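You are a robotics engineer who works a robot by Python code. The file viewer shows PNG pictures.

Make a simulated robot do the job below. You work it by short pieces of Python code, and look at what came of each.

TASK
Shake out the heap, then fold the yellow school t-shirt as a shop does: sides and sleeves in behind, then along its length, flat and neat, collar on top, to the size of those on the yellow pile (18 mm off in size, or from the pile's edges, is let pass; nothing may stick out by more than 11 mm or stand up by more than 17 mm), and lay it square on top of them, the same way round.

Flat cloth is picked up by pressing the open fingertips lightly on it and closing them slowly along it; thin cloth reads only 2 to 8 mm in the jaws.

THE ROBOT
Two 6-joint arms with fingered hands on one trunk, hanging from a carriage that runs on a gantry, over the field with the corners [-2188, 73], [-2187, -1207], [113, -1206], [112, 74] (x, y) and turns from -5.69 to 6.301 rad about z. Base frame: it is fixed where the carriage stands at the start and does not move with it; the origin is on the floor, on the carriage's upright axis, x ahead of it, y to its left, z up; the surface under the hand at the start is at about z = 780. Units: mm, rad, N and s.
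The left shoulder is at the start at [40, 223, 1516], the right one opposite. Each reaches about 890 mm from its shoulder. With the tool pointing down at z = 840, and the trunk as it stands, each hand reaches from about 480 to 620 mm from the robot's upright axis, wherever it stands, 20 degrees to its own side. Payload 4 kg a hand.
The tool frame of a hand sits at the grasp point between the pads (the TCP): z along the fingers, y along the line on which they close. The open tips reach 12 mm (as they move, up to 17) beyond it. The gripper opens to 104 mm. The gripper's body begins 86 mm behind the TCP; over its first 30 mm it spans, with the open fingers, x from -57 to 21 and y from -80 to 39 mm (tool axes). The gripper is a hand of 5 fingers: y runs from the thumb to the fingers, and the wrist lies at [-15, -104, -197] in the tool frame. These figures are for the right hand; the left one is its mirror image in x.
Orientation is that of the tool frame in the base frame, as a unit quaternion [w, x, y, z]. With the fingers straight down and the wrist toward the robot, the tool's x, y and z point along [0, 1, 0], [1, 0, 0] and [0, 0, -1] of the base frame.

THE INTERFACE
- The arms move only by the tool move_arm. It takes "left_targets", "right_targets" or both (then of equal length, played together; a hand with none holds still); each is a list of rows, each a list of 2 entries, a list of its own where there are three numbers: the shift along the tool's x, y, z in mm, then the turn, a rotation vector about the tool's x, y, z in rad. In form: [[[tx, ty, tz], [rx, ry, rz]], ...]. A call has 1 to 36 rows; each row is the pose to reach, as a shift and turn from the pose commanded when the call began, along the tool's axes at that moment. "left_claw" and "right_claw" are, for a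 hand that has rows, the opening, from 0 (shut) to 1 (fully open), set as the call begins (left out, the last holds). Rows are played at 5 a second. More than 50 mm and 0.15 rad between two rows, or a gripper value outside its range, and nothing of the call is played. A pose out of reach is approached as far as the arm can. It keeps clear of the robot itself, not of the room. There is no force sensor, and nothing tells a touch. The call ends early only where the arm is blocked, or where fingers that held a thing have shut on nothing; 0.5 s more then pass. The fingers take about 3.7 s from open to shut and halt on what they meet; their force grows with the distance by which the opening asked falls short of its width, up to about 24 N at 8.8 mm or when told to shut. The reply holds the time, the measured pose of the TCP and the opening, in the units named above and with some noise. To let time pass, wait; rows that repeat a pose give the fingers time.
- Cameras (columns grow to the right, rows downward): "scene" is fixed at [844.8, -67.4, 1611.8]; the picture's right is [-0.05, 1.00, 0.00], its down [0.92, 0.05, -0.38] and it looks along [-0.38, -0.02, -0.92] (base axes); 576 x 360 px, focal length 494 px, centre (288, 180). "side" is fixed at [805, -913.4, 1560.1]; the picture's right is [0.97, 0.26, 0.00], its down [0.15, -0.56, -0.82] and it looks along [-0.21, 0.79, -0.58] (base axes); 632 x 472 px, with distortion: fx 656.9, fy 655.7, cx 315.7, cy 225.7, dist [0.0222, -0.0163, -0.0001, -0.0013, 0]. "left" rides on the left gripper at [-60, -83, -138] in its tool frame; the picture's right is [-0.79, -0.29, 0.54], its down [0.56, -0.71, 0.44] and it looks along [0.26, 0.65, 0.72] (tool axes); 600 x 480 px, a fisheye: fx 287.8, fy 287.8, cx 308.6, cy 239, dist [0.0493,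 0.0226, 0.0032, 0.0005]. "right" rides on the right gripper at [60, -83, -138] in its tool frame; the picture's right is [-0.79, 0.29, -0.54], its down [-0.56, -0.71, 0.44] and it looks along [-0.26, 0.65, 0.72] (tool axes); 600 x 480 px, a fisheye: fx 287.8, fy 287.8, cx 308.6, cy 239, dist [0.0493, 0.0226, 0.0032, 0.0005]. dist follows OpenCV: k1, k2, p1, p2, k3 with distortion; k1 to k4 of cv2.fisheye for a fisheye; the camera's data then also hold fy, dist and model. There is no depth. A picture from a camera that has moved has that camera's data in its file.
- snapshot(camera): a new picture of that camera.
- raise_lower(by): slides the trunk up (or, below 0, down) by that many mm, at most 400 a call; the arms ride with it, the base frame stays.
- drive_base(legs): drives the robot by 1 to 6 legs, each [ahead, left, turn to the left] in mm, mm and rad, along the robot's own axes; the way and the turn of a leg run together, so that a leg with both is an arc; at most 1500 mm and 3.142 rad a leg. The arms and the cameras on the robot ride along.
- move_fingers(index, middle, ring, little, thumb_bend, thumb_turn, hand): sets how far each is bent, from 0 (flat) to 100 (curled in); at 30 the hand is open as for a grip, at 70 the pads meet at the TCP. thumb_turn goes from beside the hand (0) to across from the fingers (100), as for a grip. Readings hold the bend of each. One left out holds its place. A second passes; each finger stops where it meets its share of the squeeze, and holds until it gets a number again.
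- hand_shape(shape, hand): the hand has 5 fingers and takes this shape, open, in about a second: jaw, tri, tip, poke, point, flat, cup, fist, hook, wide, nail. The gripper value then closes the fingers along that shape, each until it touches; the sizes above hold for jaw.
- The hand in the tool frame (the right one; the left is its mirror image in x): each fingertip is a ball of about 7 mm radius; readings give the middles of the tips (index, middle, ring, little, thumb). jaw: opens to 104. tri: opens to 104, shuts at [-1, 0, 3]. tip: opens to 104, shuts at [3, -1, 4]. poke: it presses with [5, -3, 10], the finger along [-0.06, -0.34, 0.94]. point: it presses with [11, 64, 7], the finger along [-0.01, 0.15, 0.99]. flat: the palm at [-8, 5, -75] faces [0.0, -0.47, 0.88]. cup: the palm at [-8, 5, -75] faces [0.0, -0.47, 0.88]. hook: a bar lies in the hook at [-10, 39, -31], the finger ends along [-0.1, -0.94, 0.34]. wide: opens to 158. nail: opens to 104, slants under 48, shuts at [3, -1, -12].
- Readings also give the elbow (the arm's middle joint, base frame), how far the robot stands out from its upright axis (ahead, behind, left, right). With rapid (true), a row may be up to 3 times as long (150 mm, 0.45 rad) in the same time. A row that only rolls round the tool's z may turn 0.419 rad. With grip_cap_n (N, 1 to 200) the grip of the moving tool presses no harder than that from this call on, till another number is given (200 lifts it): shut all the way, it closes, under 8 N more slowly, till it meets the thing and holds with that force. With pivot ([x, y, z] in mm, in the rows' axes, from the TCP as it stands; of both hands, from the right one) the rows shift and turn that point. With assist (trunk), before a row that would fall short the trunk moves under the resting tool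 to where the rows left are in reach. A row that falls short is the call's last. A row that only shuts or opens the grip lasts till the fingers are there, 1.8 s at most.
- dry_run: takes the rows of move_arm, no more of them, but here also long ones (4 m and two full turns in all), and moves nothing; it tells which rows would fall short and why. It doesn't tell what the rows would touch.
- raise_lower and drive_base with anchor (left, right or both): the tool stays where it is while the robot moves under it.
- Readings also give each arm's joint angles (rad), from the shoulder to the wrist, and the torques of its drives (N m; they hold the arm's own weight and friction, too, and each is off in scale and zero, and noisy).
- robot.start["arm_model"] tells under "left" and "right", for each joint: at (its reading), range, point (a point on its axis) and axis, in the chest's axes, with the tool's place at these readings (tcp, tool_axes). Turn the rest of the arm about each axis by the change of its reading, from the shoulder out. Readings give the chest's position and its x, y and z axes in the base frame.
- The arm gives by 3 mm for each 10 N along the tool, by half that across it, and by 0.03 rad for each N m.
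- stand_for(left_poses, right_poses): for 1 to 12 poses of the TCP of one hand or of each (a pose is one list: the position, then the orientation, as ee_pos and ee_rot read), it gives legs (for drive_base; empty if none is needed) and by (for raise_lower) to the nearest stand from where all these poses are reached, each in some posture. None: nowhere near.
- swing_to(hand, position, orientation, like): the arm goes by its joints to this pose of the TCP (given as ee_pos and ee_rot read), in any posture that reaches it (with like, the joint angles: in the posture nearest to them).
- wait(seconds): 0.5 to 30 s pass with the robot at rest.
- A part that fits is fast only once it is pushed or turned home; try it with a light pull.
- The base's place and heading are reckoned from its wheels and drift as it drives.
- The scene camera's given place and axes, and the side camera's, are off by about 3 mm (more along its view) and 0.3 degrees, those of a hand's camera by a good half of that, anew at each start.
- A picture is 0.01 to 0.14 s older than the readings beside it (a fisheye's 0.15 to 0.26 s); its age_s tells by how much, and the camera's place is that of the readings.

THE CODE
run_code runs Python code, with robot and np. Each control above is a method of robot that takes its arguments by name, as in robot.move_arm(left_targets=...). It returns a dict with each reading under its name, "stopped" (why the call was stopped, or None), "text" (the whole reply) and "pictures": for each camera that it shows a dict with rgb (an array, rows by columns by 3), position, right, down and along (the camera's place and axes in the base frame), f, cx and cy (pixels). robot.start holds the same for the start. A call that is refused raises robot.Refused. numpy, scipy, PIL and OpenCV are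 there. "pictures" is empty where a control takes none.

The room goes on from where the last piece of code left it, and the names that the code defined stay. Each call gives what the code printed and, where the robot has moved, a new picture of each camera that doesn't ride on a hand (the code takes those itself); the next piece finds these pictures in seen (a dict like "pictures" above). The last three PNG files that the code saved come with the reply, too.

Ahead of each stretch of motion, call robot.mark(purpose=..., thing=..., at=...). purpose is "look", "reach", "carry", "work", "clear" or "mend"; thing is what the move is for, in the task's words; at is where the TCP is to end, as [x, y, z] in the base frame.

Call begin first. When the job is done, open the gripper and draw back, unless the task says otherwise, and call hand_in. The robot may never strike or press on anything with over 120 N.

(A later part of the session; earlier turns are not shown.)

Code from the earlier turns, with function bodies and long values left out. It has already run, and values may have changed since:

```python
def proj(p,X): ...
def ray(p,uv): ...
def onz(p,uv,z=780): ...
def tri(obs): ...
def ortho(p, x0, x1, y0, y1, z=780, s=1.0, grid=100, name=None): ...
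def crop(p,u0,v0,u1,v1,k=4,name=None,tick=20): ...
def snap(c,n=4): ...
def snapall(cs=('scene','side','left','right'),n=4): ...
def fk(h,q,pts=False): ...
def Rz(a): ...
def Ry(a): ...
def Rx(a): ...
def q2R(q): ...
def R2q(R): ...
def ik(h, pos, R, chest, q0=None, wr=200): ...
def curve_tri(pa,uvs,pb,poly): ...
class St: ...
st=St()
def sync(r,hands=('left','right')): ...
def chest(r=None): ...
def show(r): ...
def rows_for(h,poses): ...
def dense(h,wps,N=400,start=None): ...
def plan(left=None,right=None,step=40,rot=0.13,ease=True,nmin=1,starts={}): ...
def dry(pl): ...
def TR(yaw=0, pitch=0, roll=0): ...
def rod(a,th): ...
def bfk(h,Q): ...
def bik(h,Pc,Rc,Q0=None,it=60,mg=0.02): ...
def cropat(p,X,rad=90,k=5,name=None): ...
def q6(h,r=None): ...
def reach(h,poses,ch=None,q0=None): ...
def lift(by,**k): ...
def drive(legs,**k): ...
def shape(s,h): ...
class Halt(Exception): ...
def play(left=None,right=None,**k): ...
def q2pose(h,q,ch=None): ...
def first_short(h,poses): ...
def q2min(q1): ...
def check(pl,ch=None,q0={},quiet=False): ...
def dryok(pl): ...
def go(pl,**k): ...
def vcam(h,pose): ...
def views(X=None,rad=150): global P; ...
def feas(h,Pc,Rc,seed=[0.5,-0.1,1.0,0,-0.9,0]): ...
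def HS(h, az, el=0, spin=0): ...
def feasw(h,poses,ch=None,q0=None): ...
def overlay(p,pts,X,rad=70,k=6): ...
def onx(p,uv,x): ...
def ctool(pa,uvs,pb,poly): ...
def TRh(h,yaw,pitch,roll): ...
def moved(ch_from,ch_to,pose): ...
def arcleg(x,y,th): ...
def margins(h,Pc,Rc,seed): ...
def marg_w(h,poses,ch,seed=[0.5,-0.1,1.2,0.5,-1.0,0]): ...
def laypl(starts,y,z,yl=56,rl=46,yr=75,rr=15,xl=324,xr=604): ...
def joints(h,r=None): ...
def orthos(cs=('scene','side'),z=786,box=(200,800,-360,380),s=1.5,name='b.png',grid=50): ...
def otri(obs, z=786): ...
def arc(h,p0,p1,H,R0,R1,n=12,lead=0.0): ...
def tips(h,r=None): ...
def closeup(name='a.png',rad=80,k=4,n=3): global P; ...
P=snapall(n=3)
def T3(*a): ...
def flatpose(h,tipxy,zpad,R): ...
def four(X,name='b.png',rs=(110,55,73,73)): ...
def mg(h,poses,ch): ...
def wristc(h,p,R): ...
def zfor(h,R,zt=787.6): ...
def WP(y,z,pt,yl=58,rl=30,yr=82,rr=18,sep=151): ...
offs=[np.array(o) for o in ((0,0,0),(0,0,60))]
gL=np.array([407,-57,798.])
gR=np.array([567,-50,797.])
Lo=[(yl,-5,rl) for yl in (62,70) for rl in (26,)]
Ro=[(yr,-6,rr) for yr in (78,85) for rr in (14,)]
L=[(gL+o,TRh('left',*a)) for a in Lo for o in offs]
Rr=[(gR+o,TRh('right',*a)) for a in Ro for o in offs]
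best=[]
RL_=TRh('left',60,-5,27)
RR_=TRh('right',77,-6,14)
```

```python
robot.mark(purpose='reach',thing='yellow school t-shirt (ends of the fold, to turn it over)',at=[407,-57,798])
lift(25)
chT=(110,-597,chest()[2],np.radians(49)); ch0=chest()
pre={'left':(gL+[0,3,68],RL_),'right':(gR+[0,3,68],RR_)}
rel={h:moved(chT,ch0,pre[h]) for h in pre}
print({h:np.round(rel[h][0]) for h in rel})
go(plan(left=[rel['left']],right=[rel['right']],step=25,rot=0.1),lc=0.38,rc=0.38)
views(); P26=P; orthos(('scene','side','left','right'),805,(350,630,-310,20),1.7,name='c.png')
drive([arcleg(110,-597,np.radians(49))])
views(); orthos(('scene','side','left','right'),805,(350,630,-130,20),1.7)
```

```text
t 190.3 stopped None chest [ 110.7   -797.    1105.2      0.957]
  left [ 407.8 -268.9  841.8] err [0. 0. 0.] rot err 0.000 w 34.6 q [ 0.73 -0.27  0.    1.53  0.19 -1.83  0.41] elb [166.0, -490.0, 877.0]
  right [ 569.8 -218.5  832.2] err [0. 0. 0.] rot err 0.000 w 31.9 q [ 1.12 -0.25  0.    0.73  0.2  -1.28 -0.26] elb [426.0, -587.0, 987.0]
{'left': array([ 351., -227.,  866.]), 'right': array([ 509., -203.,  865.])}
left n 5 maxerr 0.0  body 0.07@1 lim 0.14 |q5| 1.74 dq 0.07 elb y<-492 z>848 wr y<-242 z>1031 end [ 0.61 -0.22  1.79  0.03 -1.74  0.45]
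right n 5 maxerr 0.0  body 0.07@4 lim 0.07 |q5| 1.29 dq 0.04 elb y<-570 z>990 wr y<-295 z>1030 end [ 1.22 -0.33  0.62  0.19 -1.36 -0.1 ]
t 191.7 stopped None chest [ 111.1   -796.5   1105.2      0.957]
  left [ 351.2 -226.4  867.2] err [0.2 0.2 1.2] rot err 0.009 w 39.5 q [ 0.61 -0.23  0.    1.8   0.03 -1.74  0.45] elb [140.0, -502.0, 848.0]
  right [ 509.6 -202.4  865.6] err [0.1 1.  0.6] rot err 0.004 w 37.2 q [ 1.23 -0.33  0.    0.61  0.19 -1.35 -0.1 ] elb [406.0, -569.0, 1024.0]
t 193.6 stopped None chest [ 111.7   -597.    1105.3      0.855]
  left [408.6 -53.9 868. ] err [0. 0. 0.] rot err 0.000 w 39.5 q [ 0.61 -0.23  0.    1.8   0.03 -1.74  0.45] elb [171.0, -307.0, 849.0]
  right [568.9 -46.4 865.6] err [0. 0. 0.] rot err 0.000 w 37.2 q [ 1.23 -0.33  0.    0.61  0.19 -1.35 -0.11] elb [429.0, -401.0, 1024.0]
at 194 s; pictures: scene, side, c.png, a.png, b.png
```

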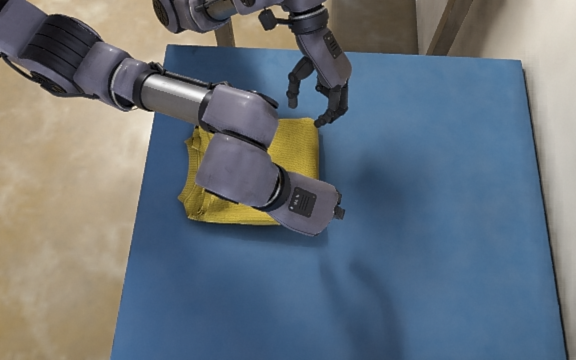

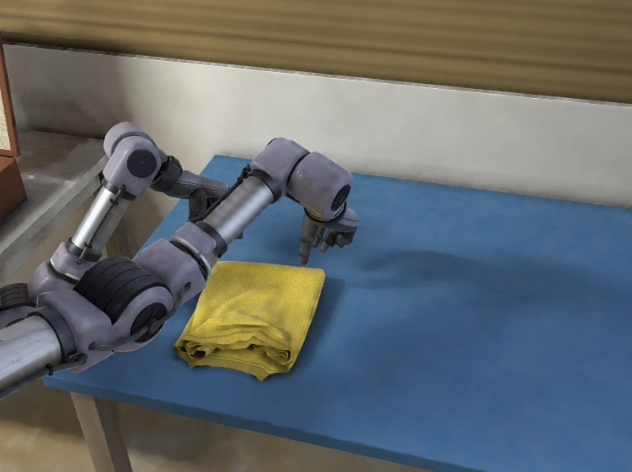

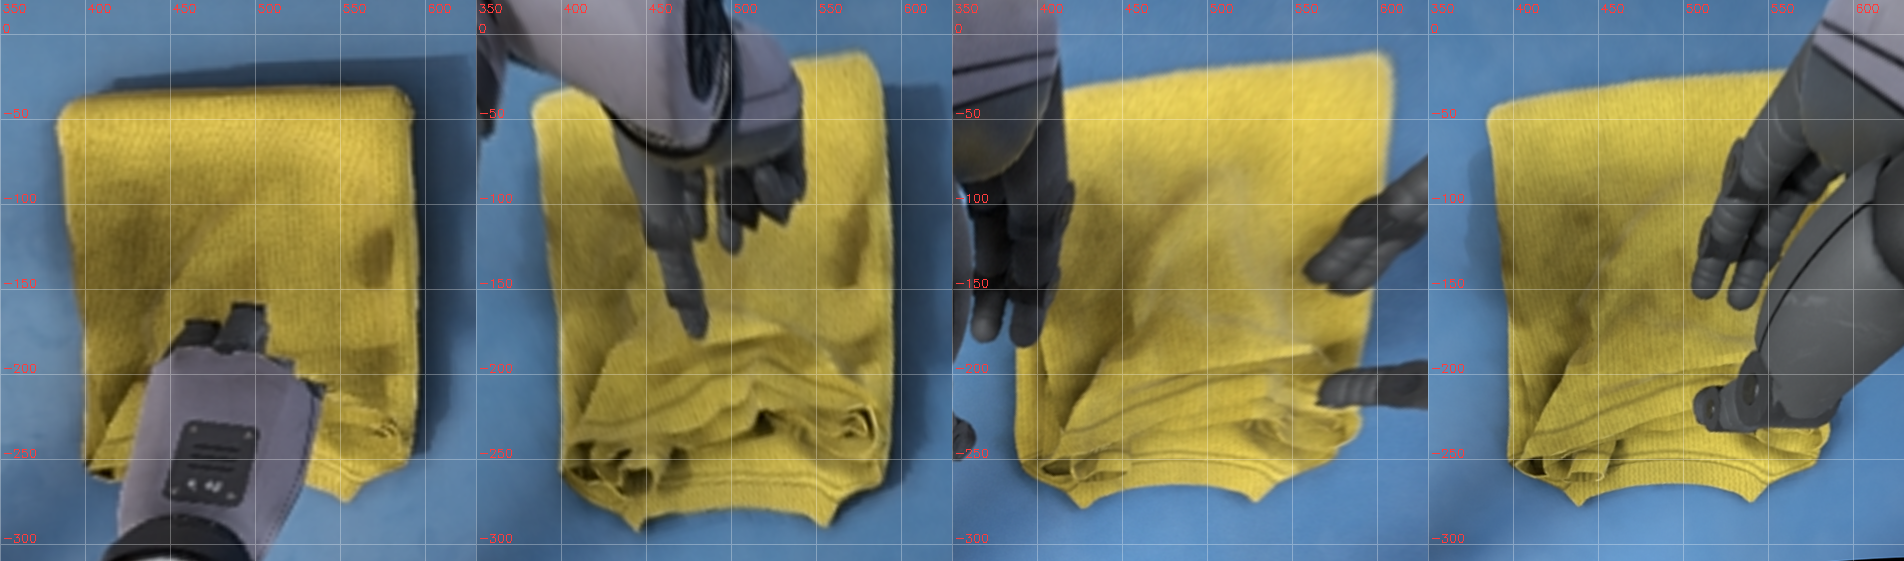

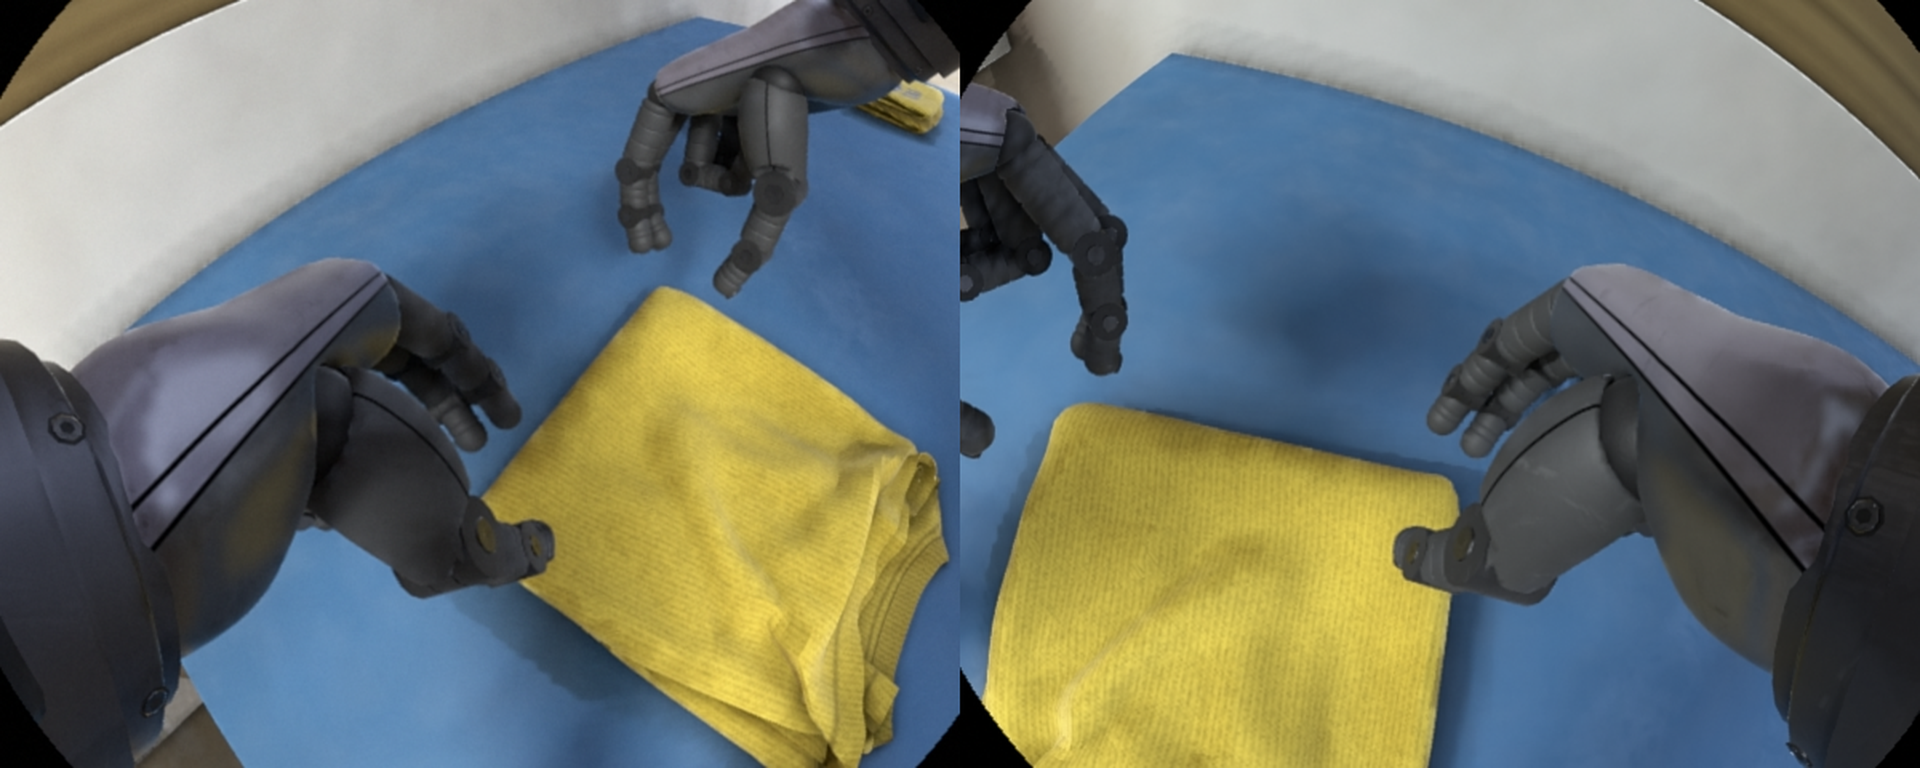

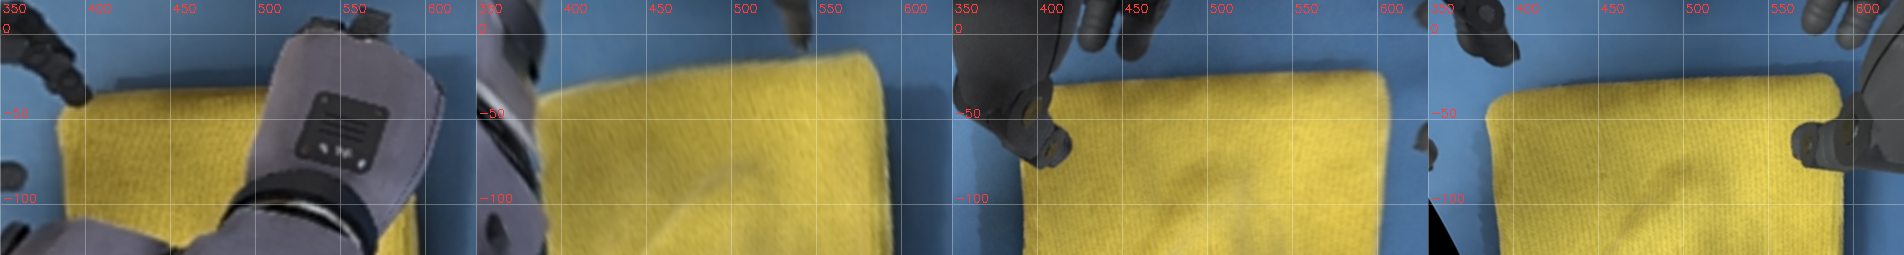

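```python
P27=P
zl,Wl=zfor('left',RL_,787.8); zr,Wr=zfor('right',RR_,787.8)
gL=np.array([411,-51,zl]); gR=np.array([567,-46,zr])
print(np.round(Wl+gL,1),np.round(Wr+gR,1))
pl=plan(left=[(gL+[0,2,25],RL_),(gL,RL_)],right=[(gR+[0,2,25],RR_),(gR,RR_)],step=22)
go(pl)
views(); closeup('b.png')
```

```text
[[431.7 -31.9 795.5]
 [417.8 -25.1 787.8]
 [398.2 -75.  797.2]] [[564.3 -18.2 791. ]
 [581.5 -23.3 787.8]
 [559.8 -73.3 796.7]]
left n 5 maxerr 0.0  body 0.05@4 lim 0.18 |q5| 1.57 dq 0.05 elb y<-308 z>825 wr y<-75 z>976 end [ 0.51 -0.21  1.72  0.05 -1.57  0.43]
right n 5 maxerr 0.0  body 0.07@0 lim 0.07 |q5| 1.18 dq 0.05 elb y<-401 z>1013 wr y<-140 z>994 end [ 1.19 -0.32  0.46  0.2  -1.18 -0.15]
t 195.0 stopped None chest [ 111.8   -596.7   1105.4      0.855]
  left [410.9 -51.2 798.7] err [-0.1 -0.2  0.5] rot err 0.004 w 39.5 q [ 0.51 -0.21  0.    1.72  0.05 -1.57  0.43] elb [147.0, -324.0, 825.0]
  right [567.2 -46.1 797.2] err [ 0.2 -0.1  0.8] rot err 0.005 w 37.6 q [ 1.18 -0.33  0.    0.48  0.2  -1.18 -0.15] elb [428.0, -405.0, 1010.0]
at 196 s; pictures: scene, side, a.png, b.png
```

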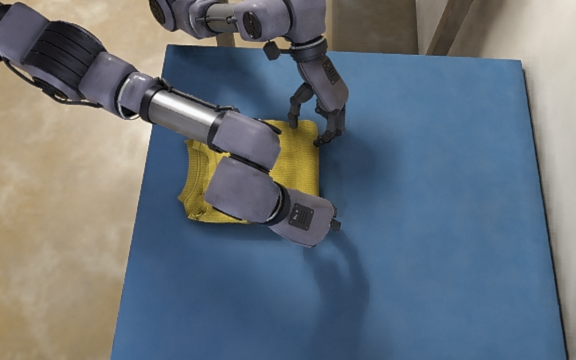

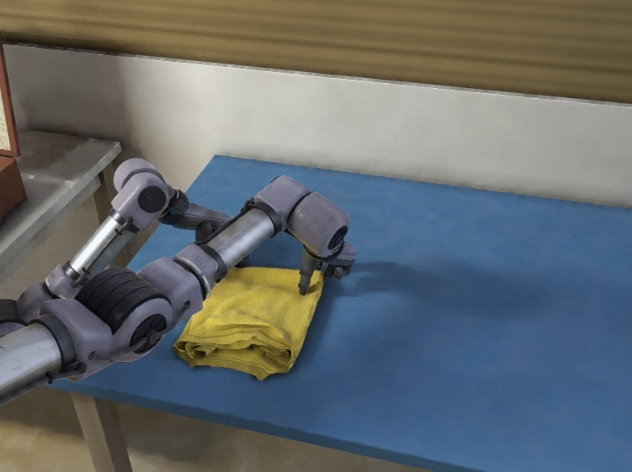

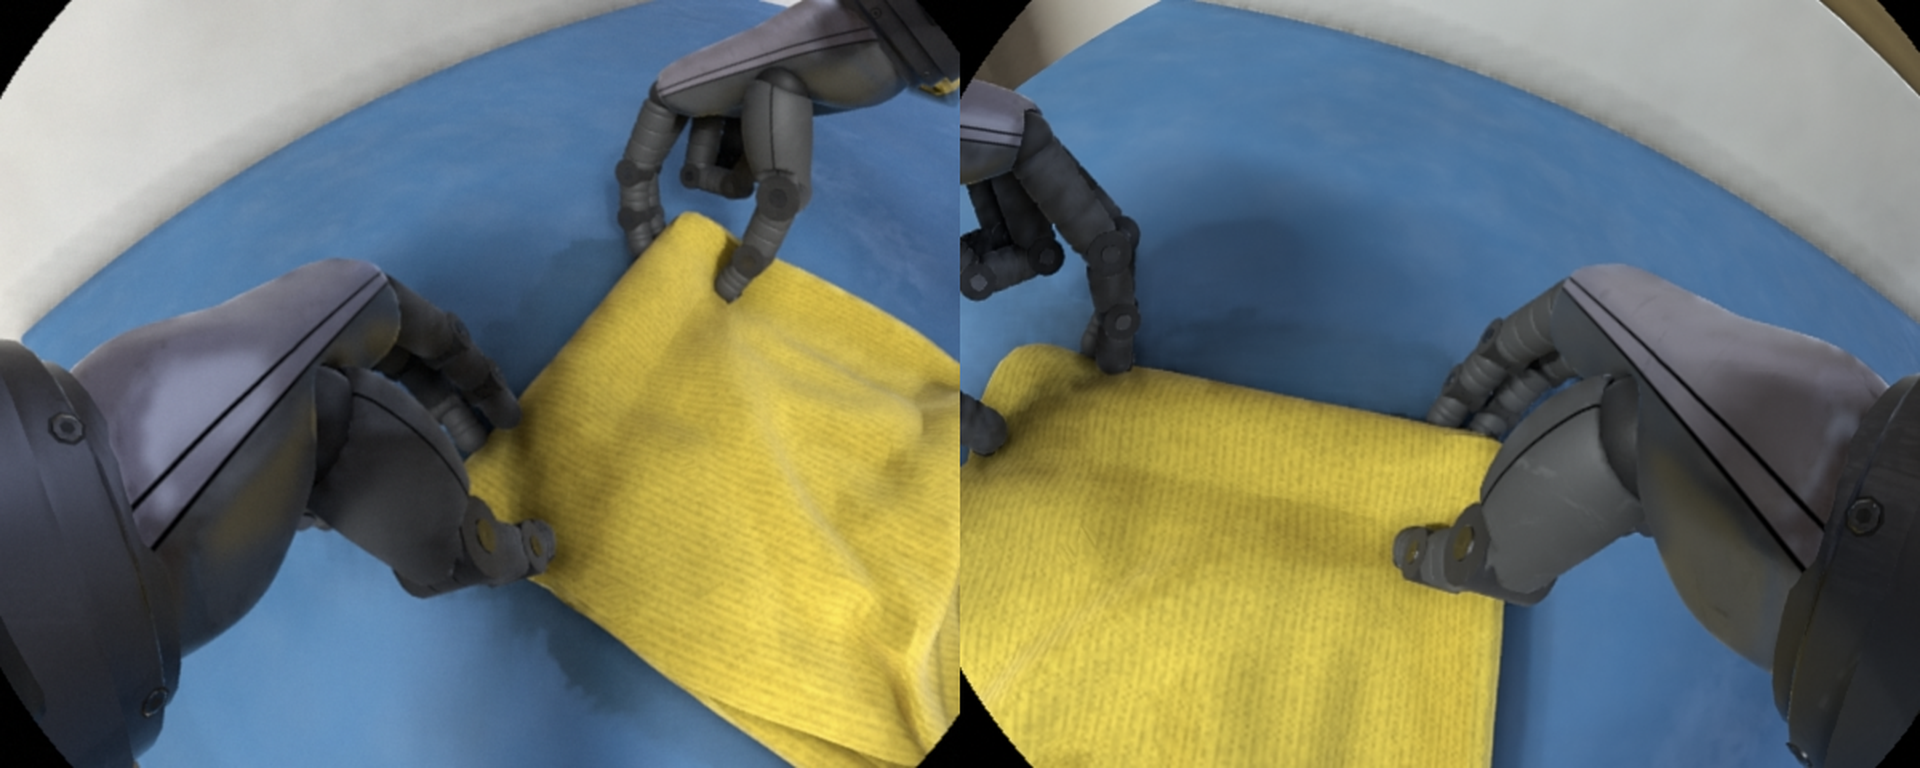

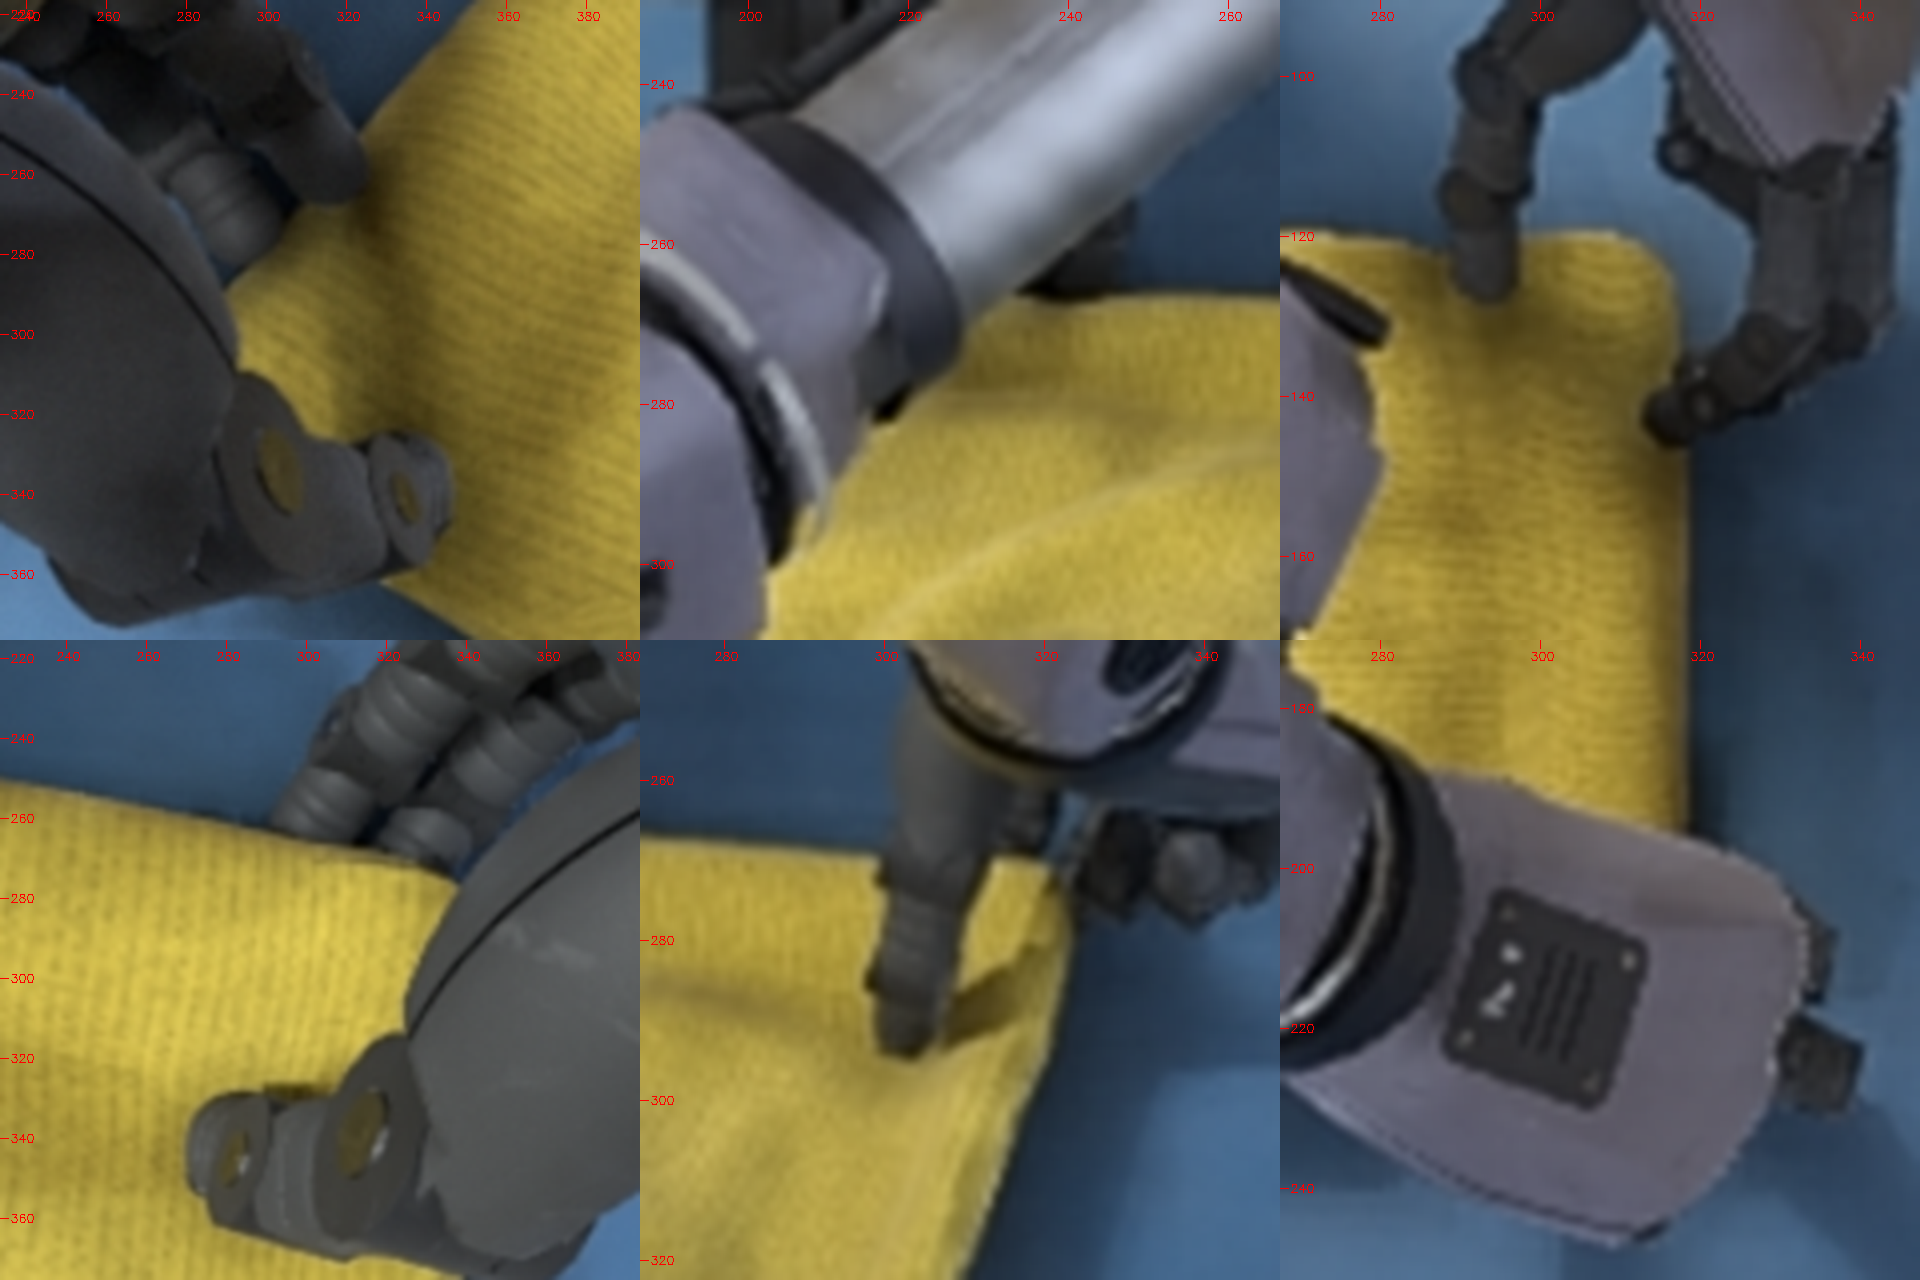

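```python
pl={'left':[(gL,RL_)]*8,'right':[(gR,RR_)]*8}
go(pl,lc=0,rc=0,grip_cap_n=9)
print(st.r['left_fingertips'],st.r['right_fingertips'])
robot.mark(purpose='work',thing='yellow school t-shirt (turn it over, collar up)',at=[400,-190,815])
RL2=TRh('left',60,4,27); RR2=TRh('right',78,4,14)
pl=plan(left=[(gL+[0,-2,25],RL_),(gL+[0,-4,60],RL2)],right=[(gR+[0,-2,25],RR_),(gR+[0,-4,60],RR2)],step=15)
go(pl)
views(); closeup('b.png')
```

```text
left n 8 maxerr 0.0  body 0.05@7 lim 0.19 |q5| 1.57 dq 0.00 elb y<-324 z>825 wr y<-77 z>976 end [ 0.5  -0.21  1.72  0.05 -1.57  0.43]
right n 8 maxerr 0.0  body 0.07@1 lim 0.08 |q5| 1.18 dq 0.01 elb y<-404 z>1012 wr y<-142 z>994 end [ 1.19 -0.33  0.47  0.2  -1.18 -0.15]
t 200.1 stopped None chest [ 111.7   -596.8   1105.3      0.855]
  left [411.4 -50.9 799. ] err [0.4 0.1 0.8] rot err 0.004 w 0.0 q [ 0.51 -0.21  0.    1.72  0.05 -1.57  0.43] elb [148.0, -323.0, 826.0]
  right [567.  -45.7 797. ] err [0.  0.3 0.6] rot err 0.004 w 0.8 q [ 1.19 -0.33  0.    0.46  0.2  -1.18 -0.15] elb [429.0, -404.0, 1013.0]
[[-5.6, 3.3, 3.6], [9.8, 3.7, 4.8], [27.1, -5.1, -66.4], [42.1, -6.7, -70.7], [-0.9, -15.4, 3.3]] [[5.4, 2.1, 4.2], [-10.6, 2.8, 4.0], [-27.1, -4.8, -65.5], [-42.9, -7.0, -70.2], [1.5, -16.8, 2.8]]
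left n 6 maxerr 0.0  body -0.01@5 lim 0.13 |q5| 1.58 dq 0.04 elb y<-321 z>827 wr y<-77 z>982 end [ 0.51 -0.27  1.87 -0.02 -1.58  0.36]
right n 6 maxerr 0.0  body 0.06@5 lim 0.06 |q5| 1.20 dq 0.15 elb y<-404 z>959 wr y<-143 z>1000 end [ 1.01 -0.34  0.96  0.2  -1.35 -0.18]
t 201.9 stopped None chest [ 111.5   -597.4   1105.3      0.855]
  left [411.1 -55.5 857.6] err [ 0.1 -0.5 -0.6] rot err 0.003 w 0.0 q [ 0.52 -0.27  0.    1.87 -0.02 -1.58  0.36] elb [163.0, -338.0, 831.0]
  right [566.7 -51.4 856. ] err [-0.3 -1.4 -0.4] rot err 0.005 w 0.8 q [ 1.01 -0.34  0.    0.96  0.2  -1.35 -0.18] elb [411.0, -419.0, 959.0]
at 202 s; pictures: scene, side, a.png, b.png
```

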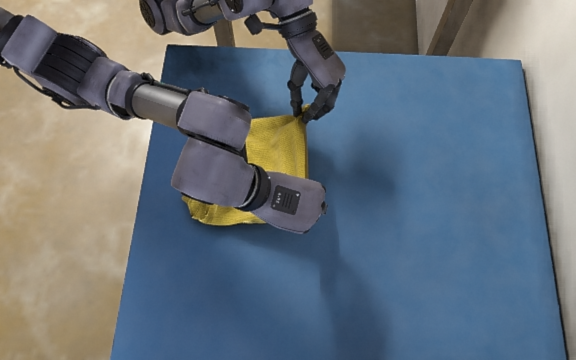

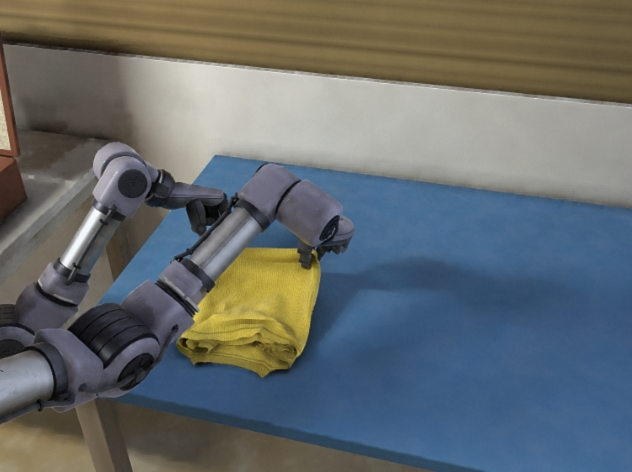

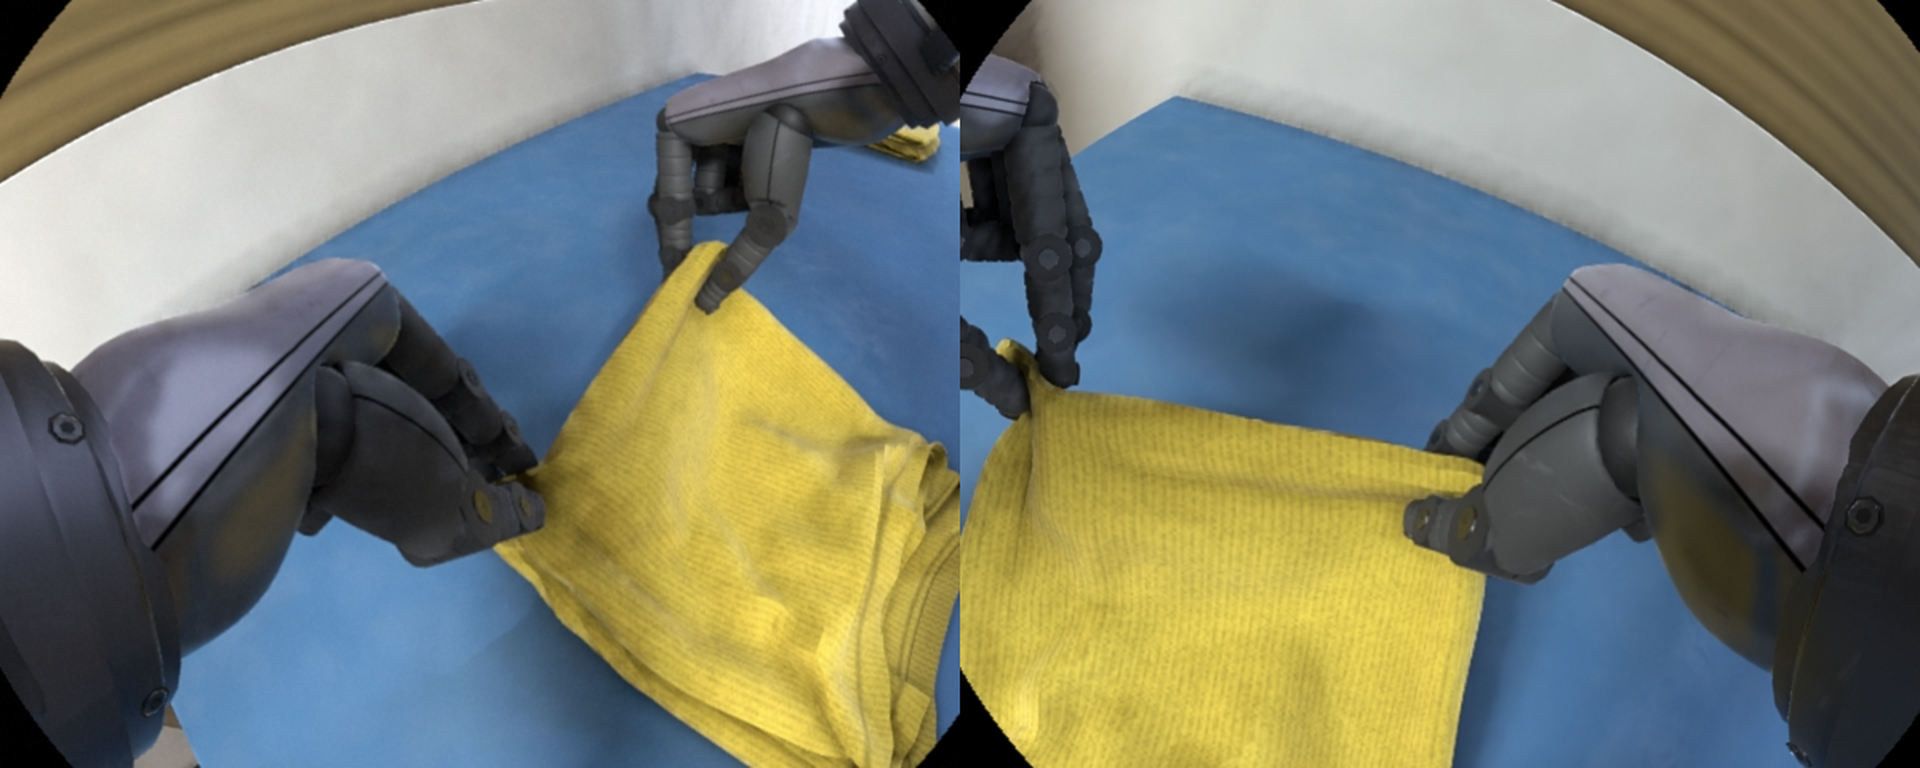

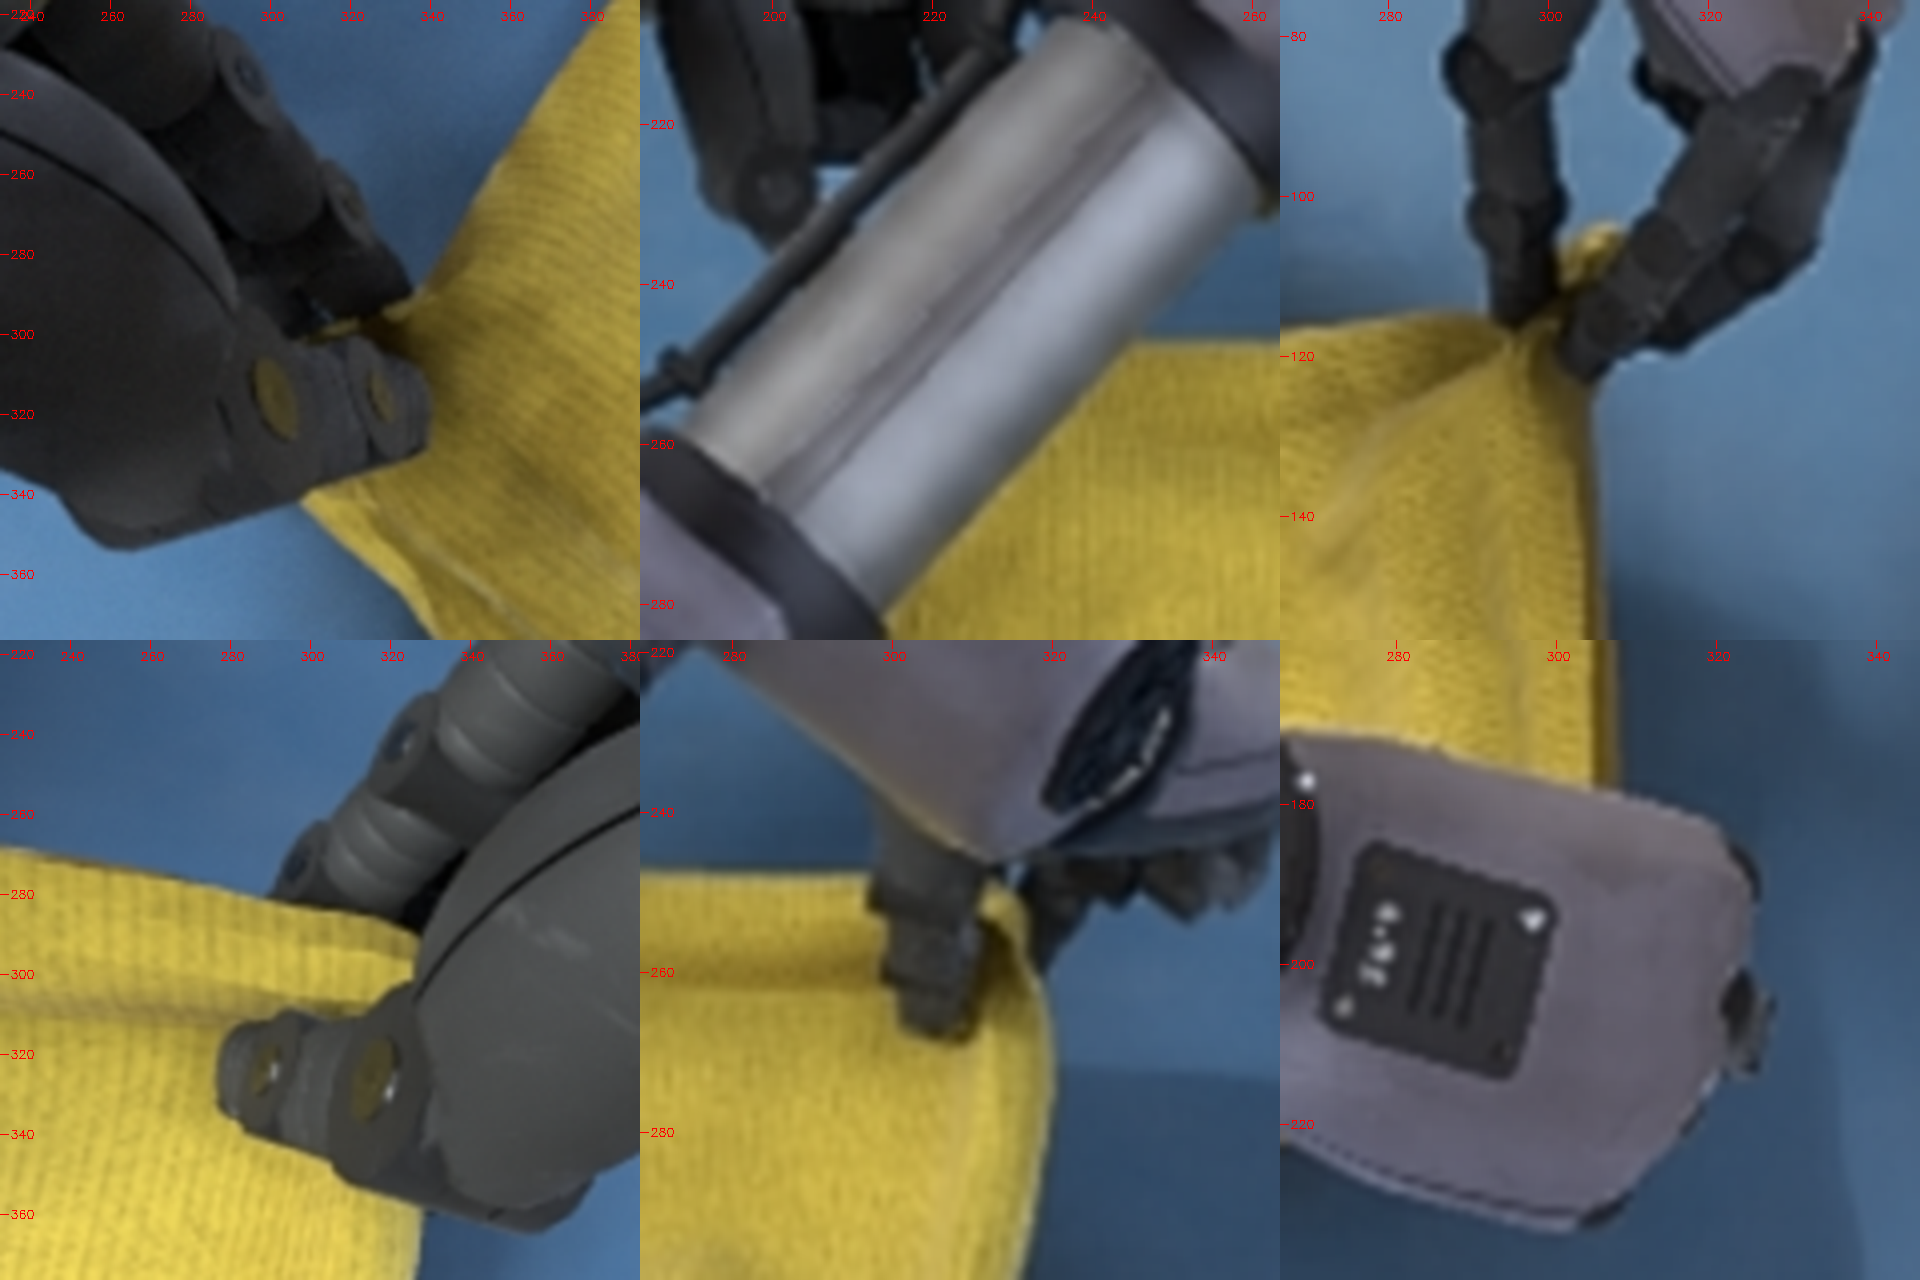

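```python
def W2(x,y,z,pt,a=-5.5,yl=55,rl=28,yr=76,rr=17,sep=157):
    d=np.array([np.cos(np.radians(a)),np.sin(np.radians(a)),0])*sep/2
    c=np.array([x,y,z],float)
    return (c-d,TRh('left',yl,pt,rl)),(c+d,TRh('right',yr,pt,rr))
ch=chest()
for w in [(490,-30,930,16,0),(492,10,990,30,-3),(495,50,1038,42),(495,70,1038,45),(495,40,1005,40),(492,-15,950,30),(490,-30,930,25)]:
    l,r=W2(*w); print(w,np.round(mg('left',[l],ch),2),np.round(mg('right',[r],ch),2))
for cy in (-740,-760,-780):
  c=(97,cy,1105,ch[3])
  for w in [(480,-150,900,32),(478,-170,860,30),(476,-190,815,28),(476,-190,815,20)]:
    l,r=W2(*w); ok,q,J=feasw('left',[l],c); print(cy,w,np.round(mg('left',[l],c),2),np.round(mg('right',[r],c),2),np.round(J[0][2:4]).tolist())
```

```text
(490, -30, 930, 16, 0) [0.32] [0.18]
(492, 10, 990, 30, -3) [0.58] [0.14]
(495, 50, 1038, 42) [0.65] [0.14]
(495, 70, 1038, 45) [0.7] [0.14]
(495, 40, 1005, 40) [0.63] [0.14]
(492, -15, 950, 30) [0.36] [0.16]
(490, -30, 930, 25) [0.25] [0.15]
-740 (480, -150, 900, 32) [0.33] [0.14] [[99.0, -463.0, 807.0], [158.0, -394.0, 856.0]]
-740 (478, -170, 860, 30) [0.13] [0.1] [[92.0, -493.0, 796.0], [154.0, -421.0, 837.0]]
-740 (476, -190, 815, 28) [-0.04] [0.06] [[83.0, -523.0, 787.0], [147.0, -447.0, 818.0]]
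-740 (476, -190, 815, 20) [0.04] [0.11] [[96.0, -504.0, 795.0], [159.0, -430.0, 830.0]]
-760 (480, -150, 900, 32) [0.52] [0.18] [[92.0, -463.0, 812.0], [153.0, -394.0, 858.0]]
-760 (478, -170, 860, 30) [0.33] [0.14] [[86.0, -492.0, 799.0], [148.0, -419.0, 838.0]]
-760 (476, -190, 815, 28) [0.16] [0.1] [[77.0, -520.0, 788.0], [142.0, -446.0, 818.0]]
-760 (476, -190, 815, 20) [0.23] [0.16] [[90.0, -502.0, 797.0], [154.0, -429.0, 831.0]]
-780 (480, -150, 900, 32) [0.7] [0.19] [[86.0, -465.0, 817.0], [148.0, -394.0, 861.0]]
-780 (478, -170, 860, 30) [0.51] [0.18] [[80.0, -492.0, 803.0], [144.0, -419.0, 840.0]]
-780 (476, -190, 815, 28) [0.34] [0.15] [[72.0, -519.0, 791.0], [138.0, -445.0, 819.0]]
-780 (476, -190, 815, 20) [0.4] [0.2] [[85.0, -502.0, 801.0], [150.0, -428.0, 833.0]]
at 202 s; pictures: none, as the robot has not moved
```

```python
ws=[W2(490,-38,915,14,0,58,28,77,16),W2(492,0,985,28,-3),W2(495,58,1044,43)]
pl=plan(left=[w[0] for w in ws],right=[w[1] for w in ws],step=24,rot=0.10)
go(pl,lc=0,rc=0,grip_cap_n=14)
views(); four([490,50,900],'b.png',rs=(200,200,110,110))
```

```text
left n 11 maxerr 0.0  body -0.01@0 lim 0.13 |q5| 1.11 dq 0.08 elb y<-228 z>832 wr y<-30 z>1025 end [ 0.71  0.02  1.84  0.33 -1.11  0.19]
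right n 11 maxerr 0.0  body 0.04@9 lim 0.05 |q5| 0.85 dq 0.09 elb y<-404 z>953 wr y<-163 z>1043 end [ 1.14 -0.35  0.99  0.48 -0.85 -0.32]
t 205.3 stopped None chest [ 111.7   -597.5   1105.2      0.855]
  left [ 417.5   64.  1043.3] err [ 0.6 -1.5 -0.7] rot err 0.006 w 0.0 q [ 0.71  0.02  0.    1.84  0.32 -1.12  0.19] elb [127.0, -230.1, 865.0]
  right [ 572.9   49.5 1043.4] err [-0.2 -1.  -0.6] rot err 0.005 w 0.0 q [ 1.13 -0.36  0.    0.99  0.47 -0.86 -0.32] elb [416.0, -404.0, 996.0]
at 205 s; pictures: scene, side, a.png, b.png
```

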